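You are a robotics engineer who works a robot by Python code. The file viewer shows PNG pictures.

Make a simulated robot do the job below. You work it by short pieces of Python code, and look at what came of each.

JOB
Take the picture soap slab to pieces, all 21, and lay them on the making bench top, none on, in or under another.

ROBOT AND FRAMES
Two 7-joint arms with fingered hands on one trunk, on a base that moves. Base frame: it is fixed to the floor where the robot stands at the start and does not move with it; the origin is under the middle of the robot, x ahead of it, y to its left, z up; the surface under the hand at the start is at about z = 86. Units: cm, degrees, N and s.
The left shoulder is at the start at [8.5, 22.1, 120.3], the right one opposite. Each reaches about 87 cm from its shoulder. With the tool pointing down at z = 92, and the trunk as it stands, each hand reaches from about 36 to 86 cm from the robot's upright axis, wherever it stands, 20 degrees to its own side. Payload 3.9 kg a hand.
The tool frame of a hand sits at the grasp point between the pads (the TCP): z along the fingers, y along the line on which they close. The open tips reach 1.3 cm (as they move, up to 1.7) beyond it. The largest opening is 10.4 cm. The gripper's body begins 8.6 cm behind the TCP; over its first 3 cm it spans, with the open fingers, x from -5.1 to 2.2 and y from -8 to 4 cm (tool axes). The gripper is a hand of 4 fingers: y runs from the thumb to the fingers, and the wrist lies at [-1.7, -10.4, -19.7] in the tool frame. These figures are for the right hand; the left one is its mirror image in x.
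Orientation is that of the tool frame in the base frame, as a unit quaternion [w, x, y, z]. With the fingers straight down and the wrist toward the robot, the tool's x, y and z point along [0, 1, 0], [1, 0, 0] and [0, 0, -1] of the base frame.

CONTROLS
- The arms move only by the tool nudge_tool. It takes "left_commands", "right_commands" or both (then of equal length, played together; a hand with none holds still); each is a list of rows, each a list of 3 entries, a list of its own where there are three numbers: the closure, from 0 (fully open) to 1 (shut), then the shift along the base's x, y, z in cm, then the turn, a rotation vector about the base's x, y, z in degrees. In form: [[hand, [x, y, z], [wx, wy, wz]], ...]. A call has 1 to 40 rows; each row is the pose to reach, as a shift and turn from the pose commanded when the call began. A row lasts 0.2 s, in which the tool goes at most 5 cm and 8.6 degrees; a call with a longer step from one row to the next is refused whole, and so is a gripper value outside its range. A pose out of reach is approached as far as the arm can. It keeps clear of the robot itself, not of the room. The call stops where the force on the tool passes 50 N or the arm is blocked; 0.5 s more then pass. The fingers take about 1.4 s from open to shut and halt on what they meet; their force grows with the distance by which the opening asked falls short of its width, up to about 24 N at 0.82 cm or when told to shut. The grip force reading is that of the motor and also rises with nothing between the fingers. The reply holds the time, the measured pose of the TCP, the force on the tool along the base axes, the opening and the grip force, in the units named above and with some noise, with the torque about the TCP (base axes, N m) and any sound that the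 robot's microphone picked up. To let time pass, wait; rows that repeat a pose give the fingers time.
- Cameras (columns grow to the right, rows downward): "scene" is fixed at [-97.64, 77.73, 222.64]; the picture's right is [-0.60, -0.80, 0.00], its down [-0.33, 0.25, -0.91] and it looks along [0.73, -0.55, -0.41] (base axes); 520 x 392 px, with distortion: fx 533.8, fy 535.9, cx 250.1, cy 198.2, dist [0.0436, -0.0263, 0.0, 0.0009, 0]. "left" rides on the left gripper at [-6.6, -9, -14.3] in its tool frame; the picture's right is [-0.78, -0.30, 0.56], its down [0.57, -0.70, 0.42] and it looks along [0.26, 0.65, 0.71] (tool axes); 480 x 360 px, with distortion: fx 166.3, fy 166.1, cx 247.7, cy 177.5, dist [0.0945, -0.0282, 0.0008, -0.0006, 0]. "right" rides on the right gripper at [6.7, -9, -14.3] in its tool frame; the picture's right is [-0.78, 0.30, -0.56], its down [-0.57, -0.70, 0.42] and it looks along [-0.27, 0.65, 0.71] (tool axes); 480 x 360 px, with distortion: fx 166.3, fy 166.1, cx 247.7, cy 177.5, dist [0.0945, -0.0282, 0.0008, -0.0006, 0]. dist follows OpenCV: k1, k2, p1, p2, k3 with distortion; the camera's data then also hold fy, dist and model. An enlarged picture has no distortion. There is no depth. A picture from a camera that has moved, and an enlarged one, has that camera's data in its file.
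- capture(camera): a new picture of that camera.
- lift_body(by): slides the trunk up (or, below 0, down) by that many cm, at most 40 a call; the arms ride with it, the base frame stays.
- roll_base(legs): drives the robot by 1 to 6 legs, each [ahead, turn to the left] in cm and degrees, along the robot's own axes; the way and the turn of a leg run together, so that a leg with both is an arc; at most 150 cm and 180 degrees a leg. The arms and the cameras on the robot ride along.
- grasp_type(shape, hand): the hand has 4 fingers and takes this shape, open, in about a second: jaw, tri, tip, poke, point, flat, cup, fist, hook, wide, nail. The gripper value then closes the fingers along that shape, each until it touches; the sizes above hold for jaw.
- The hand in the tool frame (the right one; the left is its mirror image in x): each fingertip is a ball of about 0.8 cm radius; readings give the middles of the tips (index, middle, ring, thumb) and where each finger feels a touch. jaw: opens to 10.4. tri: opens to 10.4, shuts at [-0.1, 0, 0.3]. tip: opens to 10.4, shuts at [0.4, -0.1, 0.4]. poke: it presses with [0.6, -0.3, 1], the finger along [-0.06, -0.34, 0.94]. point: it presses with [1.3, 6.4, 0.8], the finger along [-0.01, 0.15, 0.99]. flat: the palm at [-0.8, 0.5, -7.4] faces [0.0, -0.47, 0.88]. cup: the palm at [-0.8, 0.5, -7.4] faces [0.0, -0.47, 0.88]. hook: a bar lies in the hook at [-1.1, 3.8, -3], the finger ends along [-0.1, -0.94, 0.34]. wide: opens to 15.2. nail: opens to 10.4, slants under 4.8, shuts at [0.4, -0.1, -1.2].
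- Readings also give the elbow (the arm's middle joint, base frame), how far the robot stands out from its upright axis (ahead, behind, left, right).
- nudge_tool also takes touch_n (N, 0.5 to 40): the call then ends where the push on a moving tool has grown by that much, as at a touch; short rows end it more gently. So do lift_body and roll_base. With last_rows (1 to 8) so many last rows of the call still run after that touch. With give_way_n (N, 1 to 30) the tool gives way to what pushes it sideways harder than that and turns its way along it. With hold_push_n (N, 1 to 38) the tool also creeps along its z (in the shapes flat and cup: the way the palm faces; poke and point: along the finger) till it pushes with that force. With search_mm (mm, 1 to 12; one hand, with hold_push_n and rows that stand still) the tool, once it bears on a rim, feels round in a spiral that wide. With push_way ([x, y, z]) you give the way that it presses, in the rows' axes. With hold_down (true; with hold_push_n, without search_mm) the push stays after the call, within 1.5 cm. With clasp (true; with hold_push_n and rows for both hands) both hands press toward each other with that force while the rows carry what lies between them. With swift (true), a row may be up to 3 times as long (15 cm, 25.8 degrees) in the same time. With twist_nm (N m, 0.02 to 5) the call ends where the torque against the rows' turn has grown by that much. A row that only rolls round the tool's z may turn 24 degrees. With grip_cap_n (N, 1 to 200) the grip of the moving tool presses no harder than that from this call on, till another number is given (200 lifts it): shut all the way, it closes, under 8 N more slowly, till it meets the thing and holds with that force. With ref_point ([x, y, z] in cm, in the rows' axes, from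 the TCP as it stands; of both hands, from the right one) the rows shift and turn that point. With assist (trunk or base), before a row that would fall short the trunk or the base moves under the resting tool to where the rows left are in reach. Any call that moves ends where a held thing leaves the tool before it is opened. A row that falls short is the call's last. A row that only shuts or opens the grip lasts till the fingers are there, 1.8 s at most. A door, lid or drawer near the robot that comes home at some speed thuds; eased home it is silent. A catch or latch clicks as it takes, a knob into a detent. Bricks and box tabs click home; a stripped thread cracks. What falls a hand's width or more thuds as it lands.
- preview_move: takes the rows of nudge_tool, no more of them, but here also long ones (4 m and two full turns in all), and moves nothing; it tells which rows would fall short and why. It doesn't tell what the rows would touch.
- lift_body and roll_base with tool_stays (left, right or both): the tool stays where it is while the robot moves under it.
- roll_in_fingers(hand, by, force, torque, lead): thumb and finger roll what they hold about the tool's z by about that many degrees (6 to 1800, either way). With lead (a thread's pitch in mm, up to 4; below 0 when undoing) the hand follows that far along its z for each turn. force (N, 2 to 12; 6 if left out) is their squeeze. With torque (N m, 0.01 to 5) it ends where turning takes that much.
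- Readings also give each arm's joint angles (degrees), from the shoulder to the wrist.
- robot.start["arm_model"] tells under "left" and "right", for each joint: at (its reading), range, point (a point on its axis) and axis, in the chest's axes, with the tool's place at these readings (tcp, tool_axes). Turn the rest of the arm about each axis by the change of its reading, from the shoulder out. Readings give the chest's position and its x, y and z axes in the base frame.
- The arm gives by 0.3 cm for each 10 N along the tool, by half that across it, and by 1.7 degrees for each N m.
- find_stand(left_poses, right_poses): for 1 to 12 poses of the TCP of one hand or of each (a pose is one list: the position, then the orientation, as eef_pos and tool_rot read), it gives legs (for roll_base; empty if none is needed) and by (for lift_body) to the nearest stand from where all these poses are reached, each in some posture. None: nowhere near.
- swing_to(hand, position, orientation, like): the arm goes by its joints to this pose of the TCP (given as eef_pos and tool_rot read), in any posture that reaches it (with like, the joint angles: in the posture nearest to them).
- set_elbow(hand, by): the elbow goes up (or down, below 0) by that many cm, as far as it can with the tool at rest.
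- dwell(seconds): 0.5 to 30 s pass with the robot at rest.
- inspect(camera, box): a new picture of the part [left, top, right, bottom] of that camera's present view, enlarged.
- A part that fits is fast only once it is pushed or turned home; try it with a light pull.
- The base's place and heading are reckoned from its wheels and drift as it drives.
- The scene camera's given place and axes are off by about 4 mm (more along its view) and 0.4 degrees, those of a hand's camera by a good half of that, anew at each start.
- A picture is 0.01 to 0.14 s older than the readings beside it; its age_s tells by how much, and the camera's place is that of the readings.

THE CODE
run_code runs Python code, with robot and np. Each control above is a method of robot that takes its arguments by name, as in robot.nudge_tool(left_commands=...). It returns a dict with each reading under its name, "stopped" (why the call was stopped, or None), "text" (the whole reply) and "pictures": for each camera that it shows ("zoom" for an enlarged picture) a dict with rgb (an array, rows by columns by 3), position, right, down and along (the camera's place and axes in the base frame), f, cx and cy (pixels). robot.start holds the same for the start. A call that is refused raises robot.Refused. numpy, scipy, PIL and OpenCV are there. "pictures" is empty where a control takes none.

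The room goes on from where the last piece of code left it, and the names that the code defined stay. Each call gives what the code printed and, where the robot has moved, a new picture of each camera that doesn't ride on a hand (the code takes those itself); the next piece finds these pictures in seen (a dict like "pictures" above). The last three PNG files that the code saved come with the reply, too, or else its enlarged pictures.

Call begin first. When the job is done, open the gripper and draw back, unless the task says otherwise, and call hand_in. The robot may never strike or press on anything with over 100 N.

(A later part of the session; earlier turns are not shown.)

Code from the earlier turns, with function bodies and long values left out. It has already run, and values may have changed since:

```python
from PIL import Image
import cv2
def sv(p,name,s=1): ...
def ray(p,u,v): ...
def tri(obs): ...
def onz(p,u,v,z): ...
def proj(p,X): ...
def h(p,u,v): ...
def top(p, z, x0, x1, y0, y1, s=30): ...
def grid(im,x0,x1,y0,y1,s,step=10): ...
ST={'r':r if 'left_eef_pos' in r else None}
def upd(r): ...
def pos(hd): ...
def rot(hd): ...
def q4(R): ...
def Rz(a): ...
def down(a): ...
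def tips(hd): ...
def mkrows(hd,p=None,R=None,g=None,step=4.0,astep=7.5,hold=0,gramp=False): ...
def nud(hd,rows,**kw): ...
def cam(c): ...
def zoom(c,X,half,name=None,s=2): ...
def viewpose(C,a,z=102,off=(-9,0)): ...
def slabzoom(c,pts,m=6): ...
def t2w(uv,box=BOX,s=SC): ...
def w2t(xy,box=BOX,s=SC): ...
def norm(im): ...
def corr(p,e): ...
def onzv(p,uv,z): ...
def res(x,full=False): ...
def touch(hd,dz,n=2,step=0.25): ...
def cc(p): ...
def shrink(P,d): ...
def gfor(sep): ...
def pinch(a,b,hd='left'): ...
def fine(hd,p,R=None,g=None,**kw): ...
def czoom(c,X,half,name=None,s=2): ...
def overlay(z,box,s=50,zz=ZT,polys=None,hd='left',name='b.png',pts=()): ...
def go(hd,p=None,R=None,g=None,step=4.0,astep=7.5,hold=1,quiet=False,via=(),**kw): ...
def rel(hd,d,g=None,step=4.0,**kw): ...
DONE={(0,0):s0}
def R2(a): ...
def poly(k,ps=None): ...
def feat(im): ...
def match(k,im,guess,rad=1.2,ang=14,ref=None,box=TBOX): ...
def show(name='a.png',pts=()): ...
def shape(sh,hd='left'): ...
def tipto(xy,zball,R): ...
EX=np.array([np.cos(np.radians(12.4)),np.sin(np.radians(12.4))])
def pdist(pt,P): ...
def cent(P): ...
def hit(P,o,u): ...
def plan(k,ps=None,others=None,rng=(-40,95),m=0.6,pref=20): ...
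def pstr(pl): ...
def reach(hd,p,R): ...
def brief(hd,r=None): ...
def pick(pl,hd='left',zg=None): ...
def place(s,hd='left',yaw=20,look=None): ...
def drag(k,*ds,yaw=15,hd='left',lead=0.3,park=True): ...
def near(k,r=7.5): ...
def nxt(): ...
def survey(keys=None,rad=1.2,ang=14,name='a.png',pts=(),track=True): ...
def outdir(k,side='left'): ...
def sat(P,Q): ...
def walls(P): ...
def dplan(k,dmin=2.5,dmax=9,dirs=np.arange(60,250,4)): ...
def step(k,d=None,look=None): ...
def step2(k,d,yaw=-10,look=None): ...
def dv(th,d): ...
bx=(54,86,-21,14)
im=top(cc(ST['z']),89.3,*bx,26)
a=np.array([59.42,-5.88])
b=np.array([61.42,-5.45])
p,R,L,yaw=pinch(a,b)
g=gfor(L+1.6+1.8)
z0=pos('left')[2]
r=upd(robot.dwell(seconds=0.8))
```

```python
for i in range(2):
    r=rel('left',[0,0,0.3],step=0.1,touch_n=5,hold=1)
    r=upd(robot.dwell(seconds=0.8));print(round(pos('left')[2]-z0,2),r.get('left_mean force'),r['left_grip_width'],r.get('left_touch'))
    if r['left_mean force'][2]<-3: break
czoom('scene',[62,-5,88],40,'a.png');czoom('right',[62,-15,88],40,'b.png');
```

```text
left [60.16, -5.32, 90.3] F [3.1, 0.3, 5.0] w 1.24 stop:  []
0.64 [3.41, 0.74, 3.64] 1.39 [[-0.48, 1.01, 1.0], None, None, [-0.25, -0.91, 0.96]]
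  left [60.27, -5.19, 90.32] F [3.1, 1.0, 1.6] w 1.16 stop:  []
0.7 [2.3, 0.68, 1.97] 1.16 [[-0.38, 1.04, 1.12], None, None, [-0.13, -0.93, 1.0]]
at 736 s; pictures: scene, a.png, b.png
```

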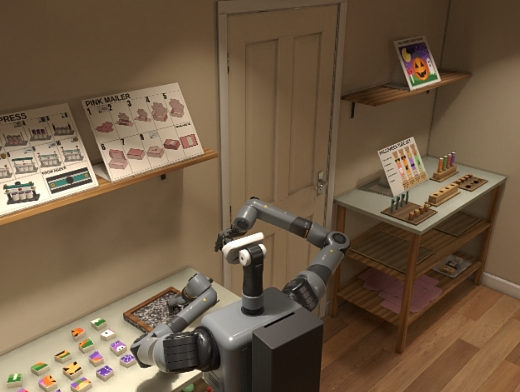

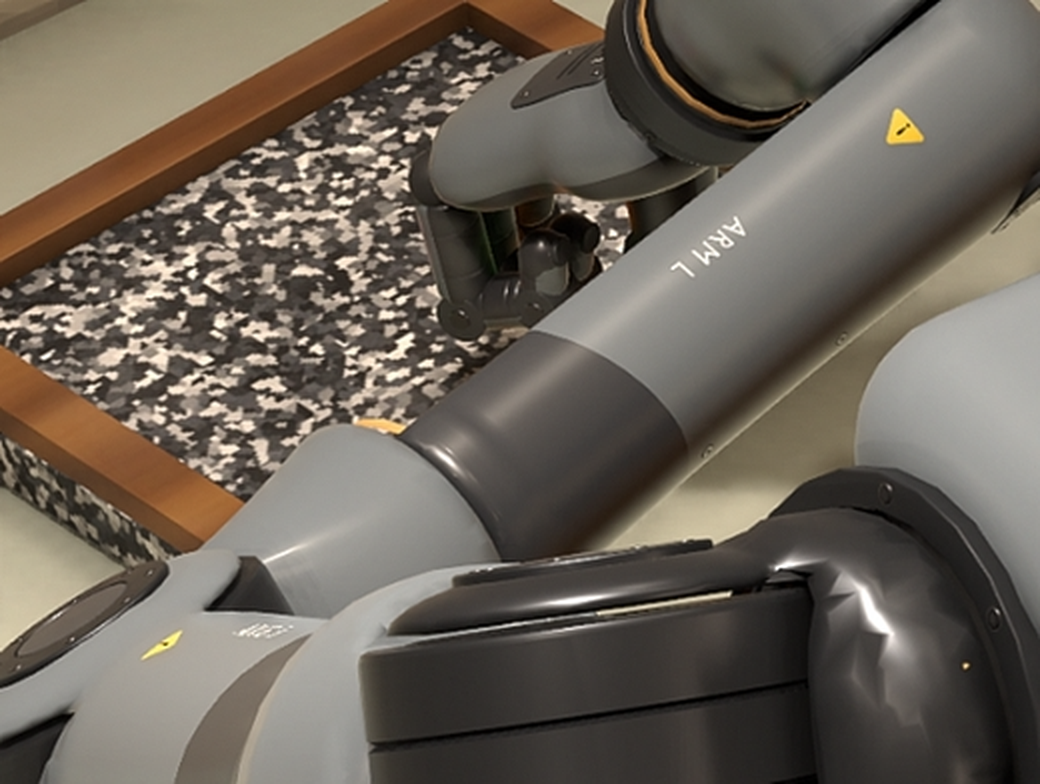

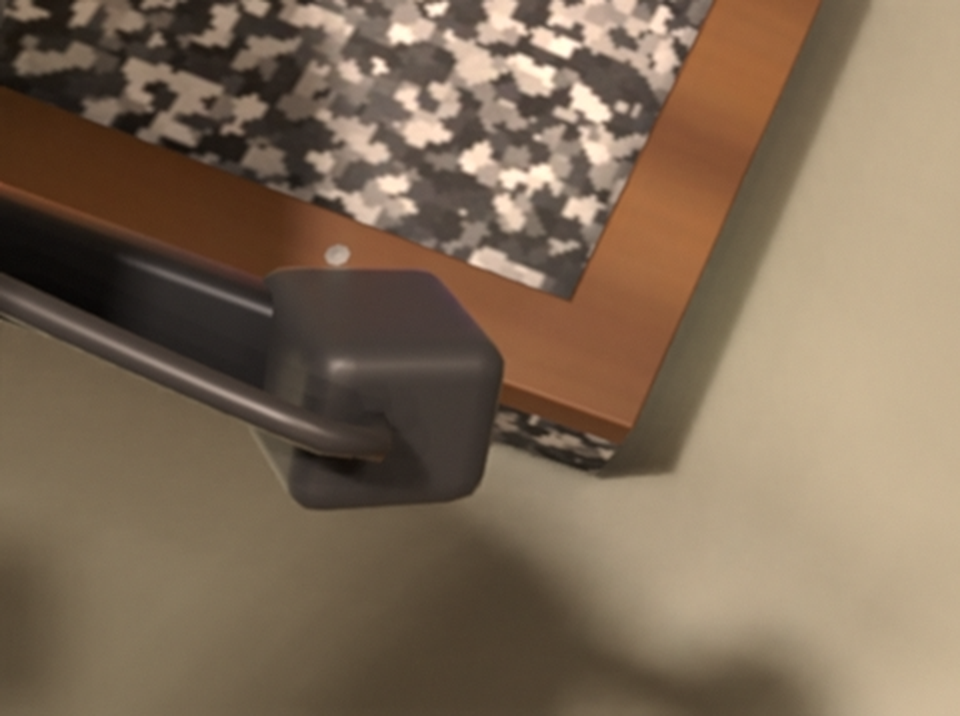

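```python
go('left',g=g,hold=3);go('left',np.r_[p,89.78],hold=3);print(ST['r'].get('left_mean force'),ST['r'].get('left_touch'))
p0=pos('left')
r=go('left',np.r_[p-EX*1.9,89.78],step=0.08,touch_n=4,hold=2)
r=upd(robot.dwell(seconds=0.8));print((pos('left')-p0).round(2),r.get('left_mean force'),r.get('left_touch'),tips('left')[0])
go('left',np.r_[p,89.8],step=0.4);go('left',np.r_[p,97],step=1.5)
go('left',[60,24,103],down(10))
survey(track=False,name='a.png')
im=top(cc(ST['z']),89.3,*bx,26);Image.fromarray(grid(im,*bx,26,step=5)).save('a.png')
```

```text
left [60.32, -5.27, 90.27] F [0.3, 0.0, 0.7] w 4.09 stop:  []
  left [60.22, -5.15, 89.75] F [-1.2, -1.0, -0.5] w 4.09 stop:  []
[-0.1, 0.01, 0.0] None
  left [59.09, -5.28, 89.7] F [4.0, 0.5, 0.6] w 4.2 stop: stopped in row 21 (left hand): the force on the tool changed by as much as  []
[-1.08 -0.21 -0.06] [4.71, 1.06, 0.3] [[-0.82, 2.22, 0.66], None, None, None] [61.98150674 -4.88509006 89.34      ]
  left [60.14, -5.33, 89.76] F [-0.1, -0.2, 0.4] w 4.02 stop:  []
  left [60.18, -5.28, 97.02] F [0.7, 0.0, -0.1] w 3.89 stop:  []
  left [59.83, 23.86, 103.08] F [0.3, -0.2, -0.5] w 3.89 stop:  []
drift [ 0.   -0.12] [[0.0, -0.12, 0.99]]
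{}
at 749 s; pictures: scene, a.png
```

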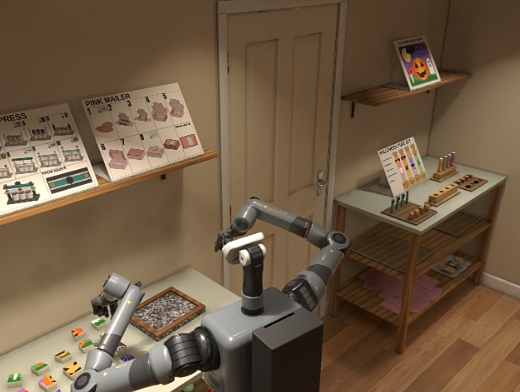

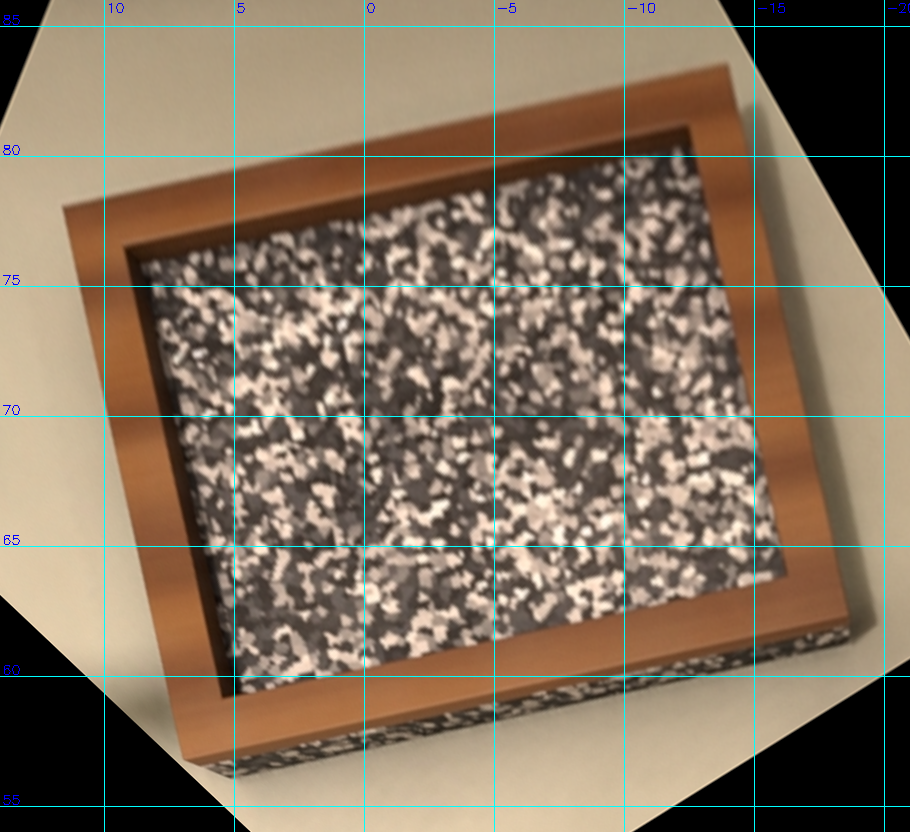

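```python
go('left',[62,60,110],down(-5),g=0.0,hold=3,step=3);print(ST['r']['left_elbow'])
pc=cam('left');pc['cam']='left';sv(pc,'b.png',2)
bx2=(22,94,-5,70)
im=top(cc(pc),88.4,*bx2,13).copy()
for k,s_ in DONE.items(): cv2.putText(im,'%d%d'%k,tuple(int(x) for x in w2t(s_+[3.2,3],bx2,13)),0,.45,(0,0,255),1)
Image.fromarray(im).save('a.png');print(len(DONE))
```

```text
left [62.06, 59.8, 110.06] F [-0.1, 1.4, -0.7] w 9.88 stop:  []
[22.13, 47.39, 117.45]
20
at 752 s; pictures: scene, b.png, a.png
```

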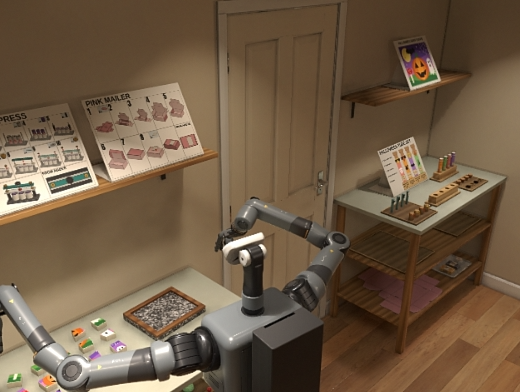

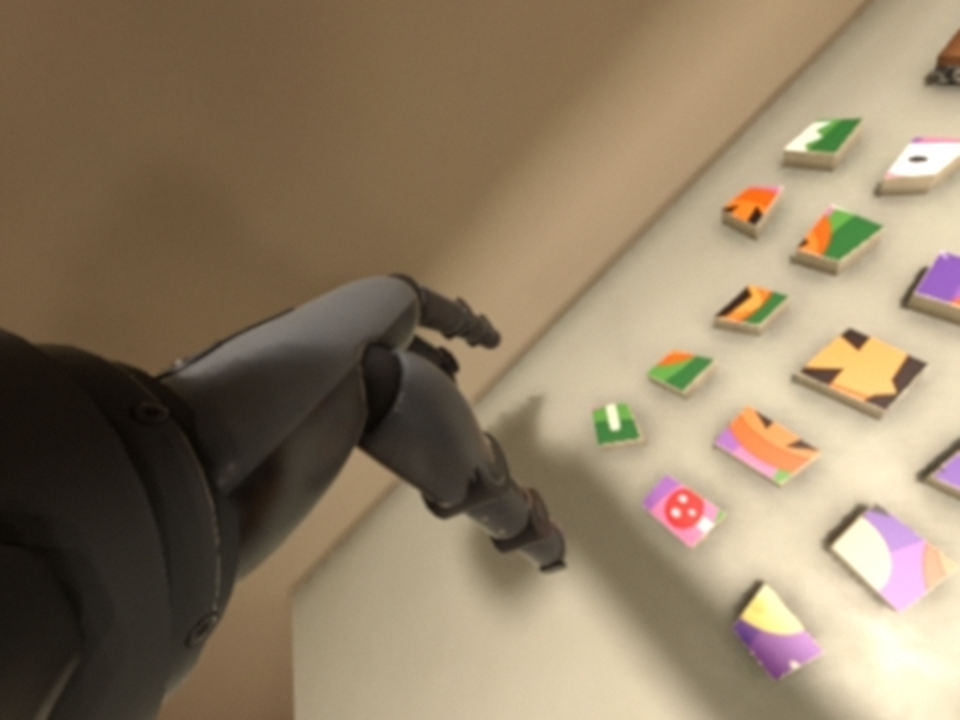

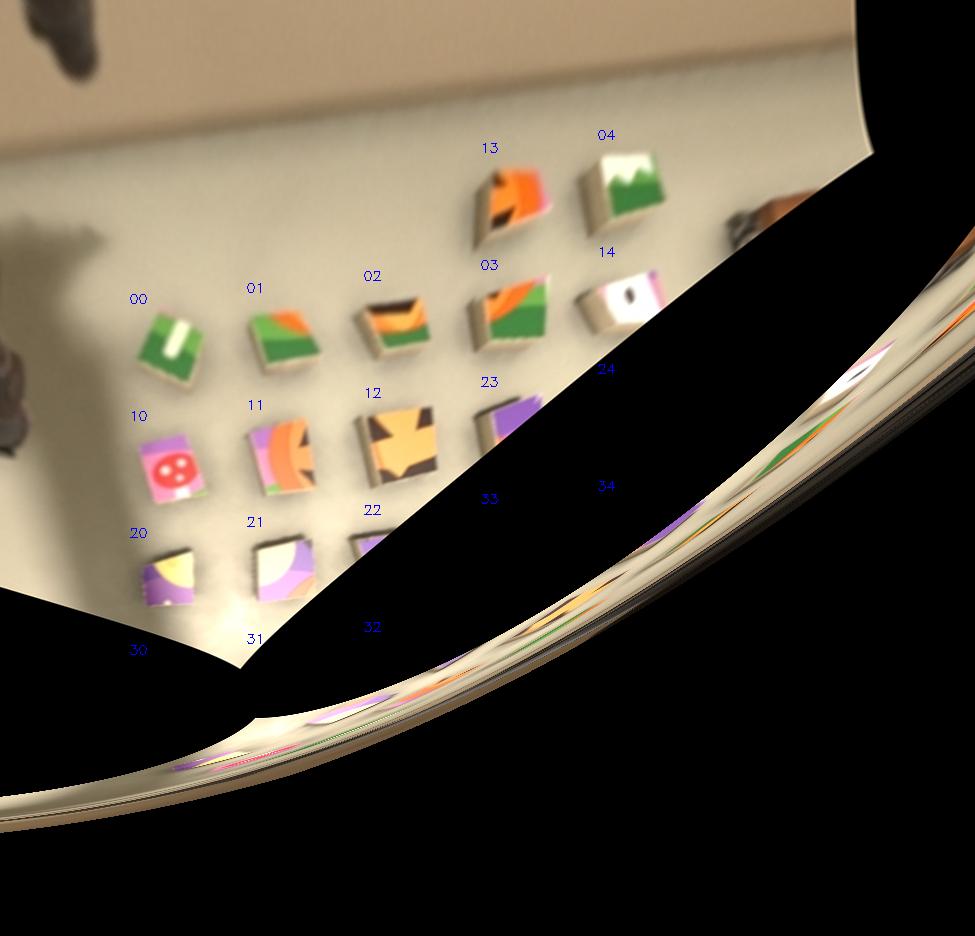

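```python
Rv=down(-40)
print(reach('left',[50,56,112],Rv))
go('left',[50,56,112],Rv,hold=3,step=3,astep=5);print(ST['r']['left_elbow'])
pc=cam('left');pc['cam']='left';sv(pc,'b.png',2)
bx2=(22,94,0,70)
im=top(cc(pc),88.4,*bx2,13).copy()
for k,s_ in DONE.items(): cv2.putText(im,'%d%d'%k,tuple(int(x) for x in w2t(s_+[3.2,3],bx2,13)),0,.45,(0,0,255),1)
Image.fromarray(im).save('a.png')
```

```text
True
  left [49.93, 56.08, 112.13] F [0.2, 0.1, 0.6] w 9.88 stop:  []
[13.71, 50.23, 117.23]
at 755 s; pictures: scene, b.png, a.png
```

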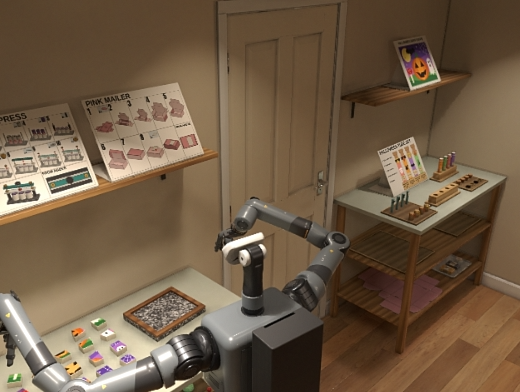

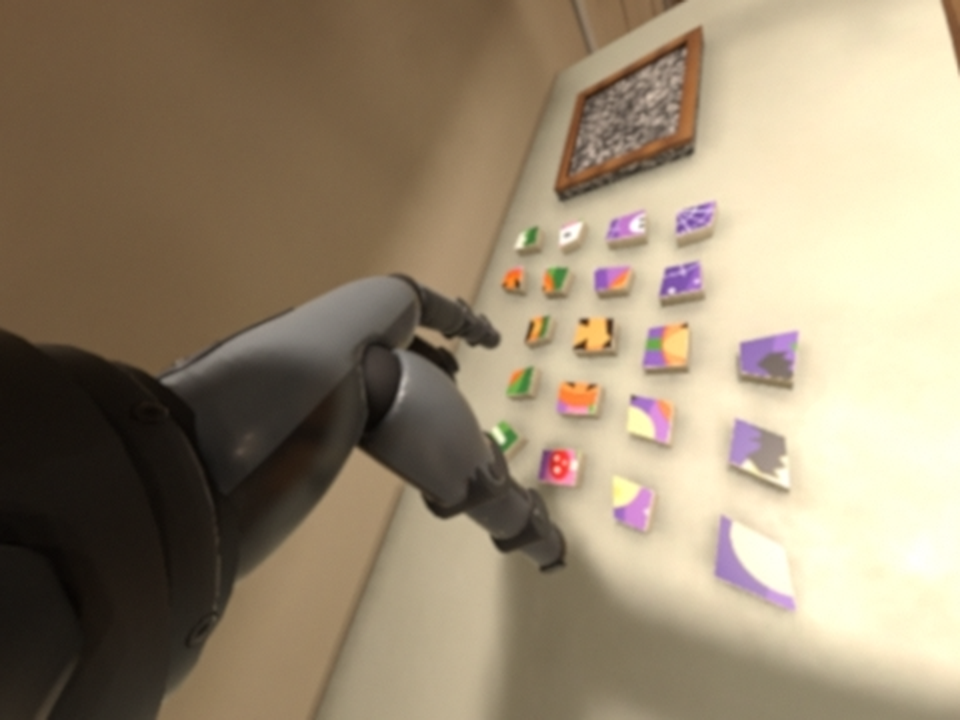

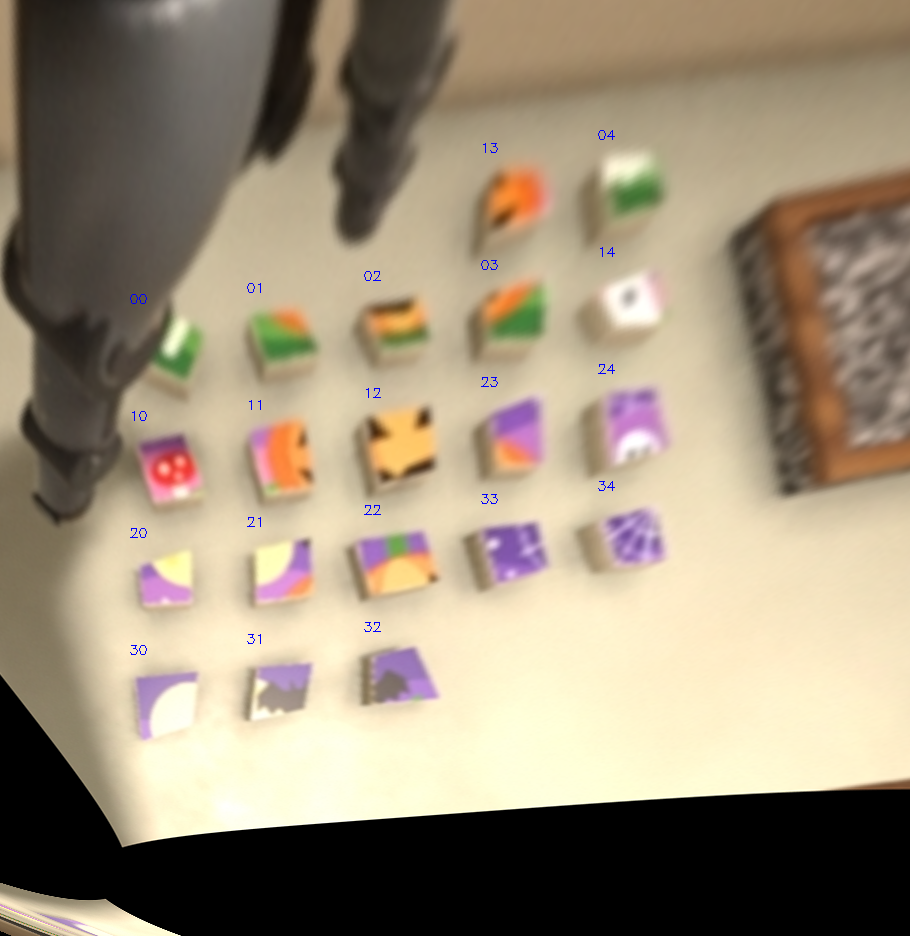

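Request:
hand_in()

```text
Handed in.
```

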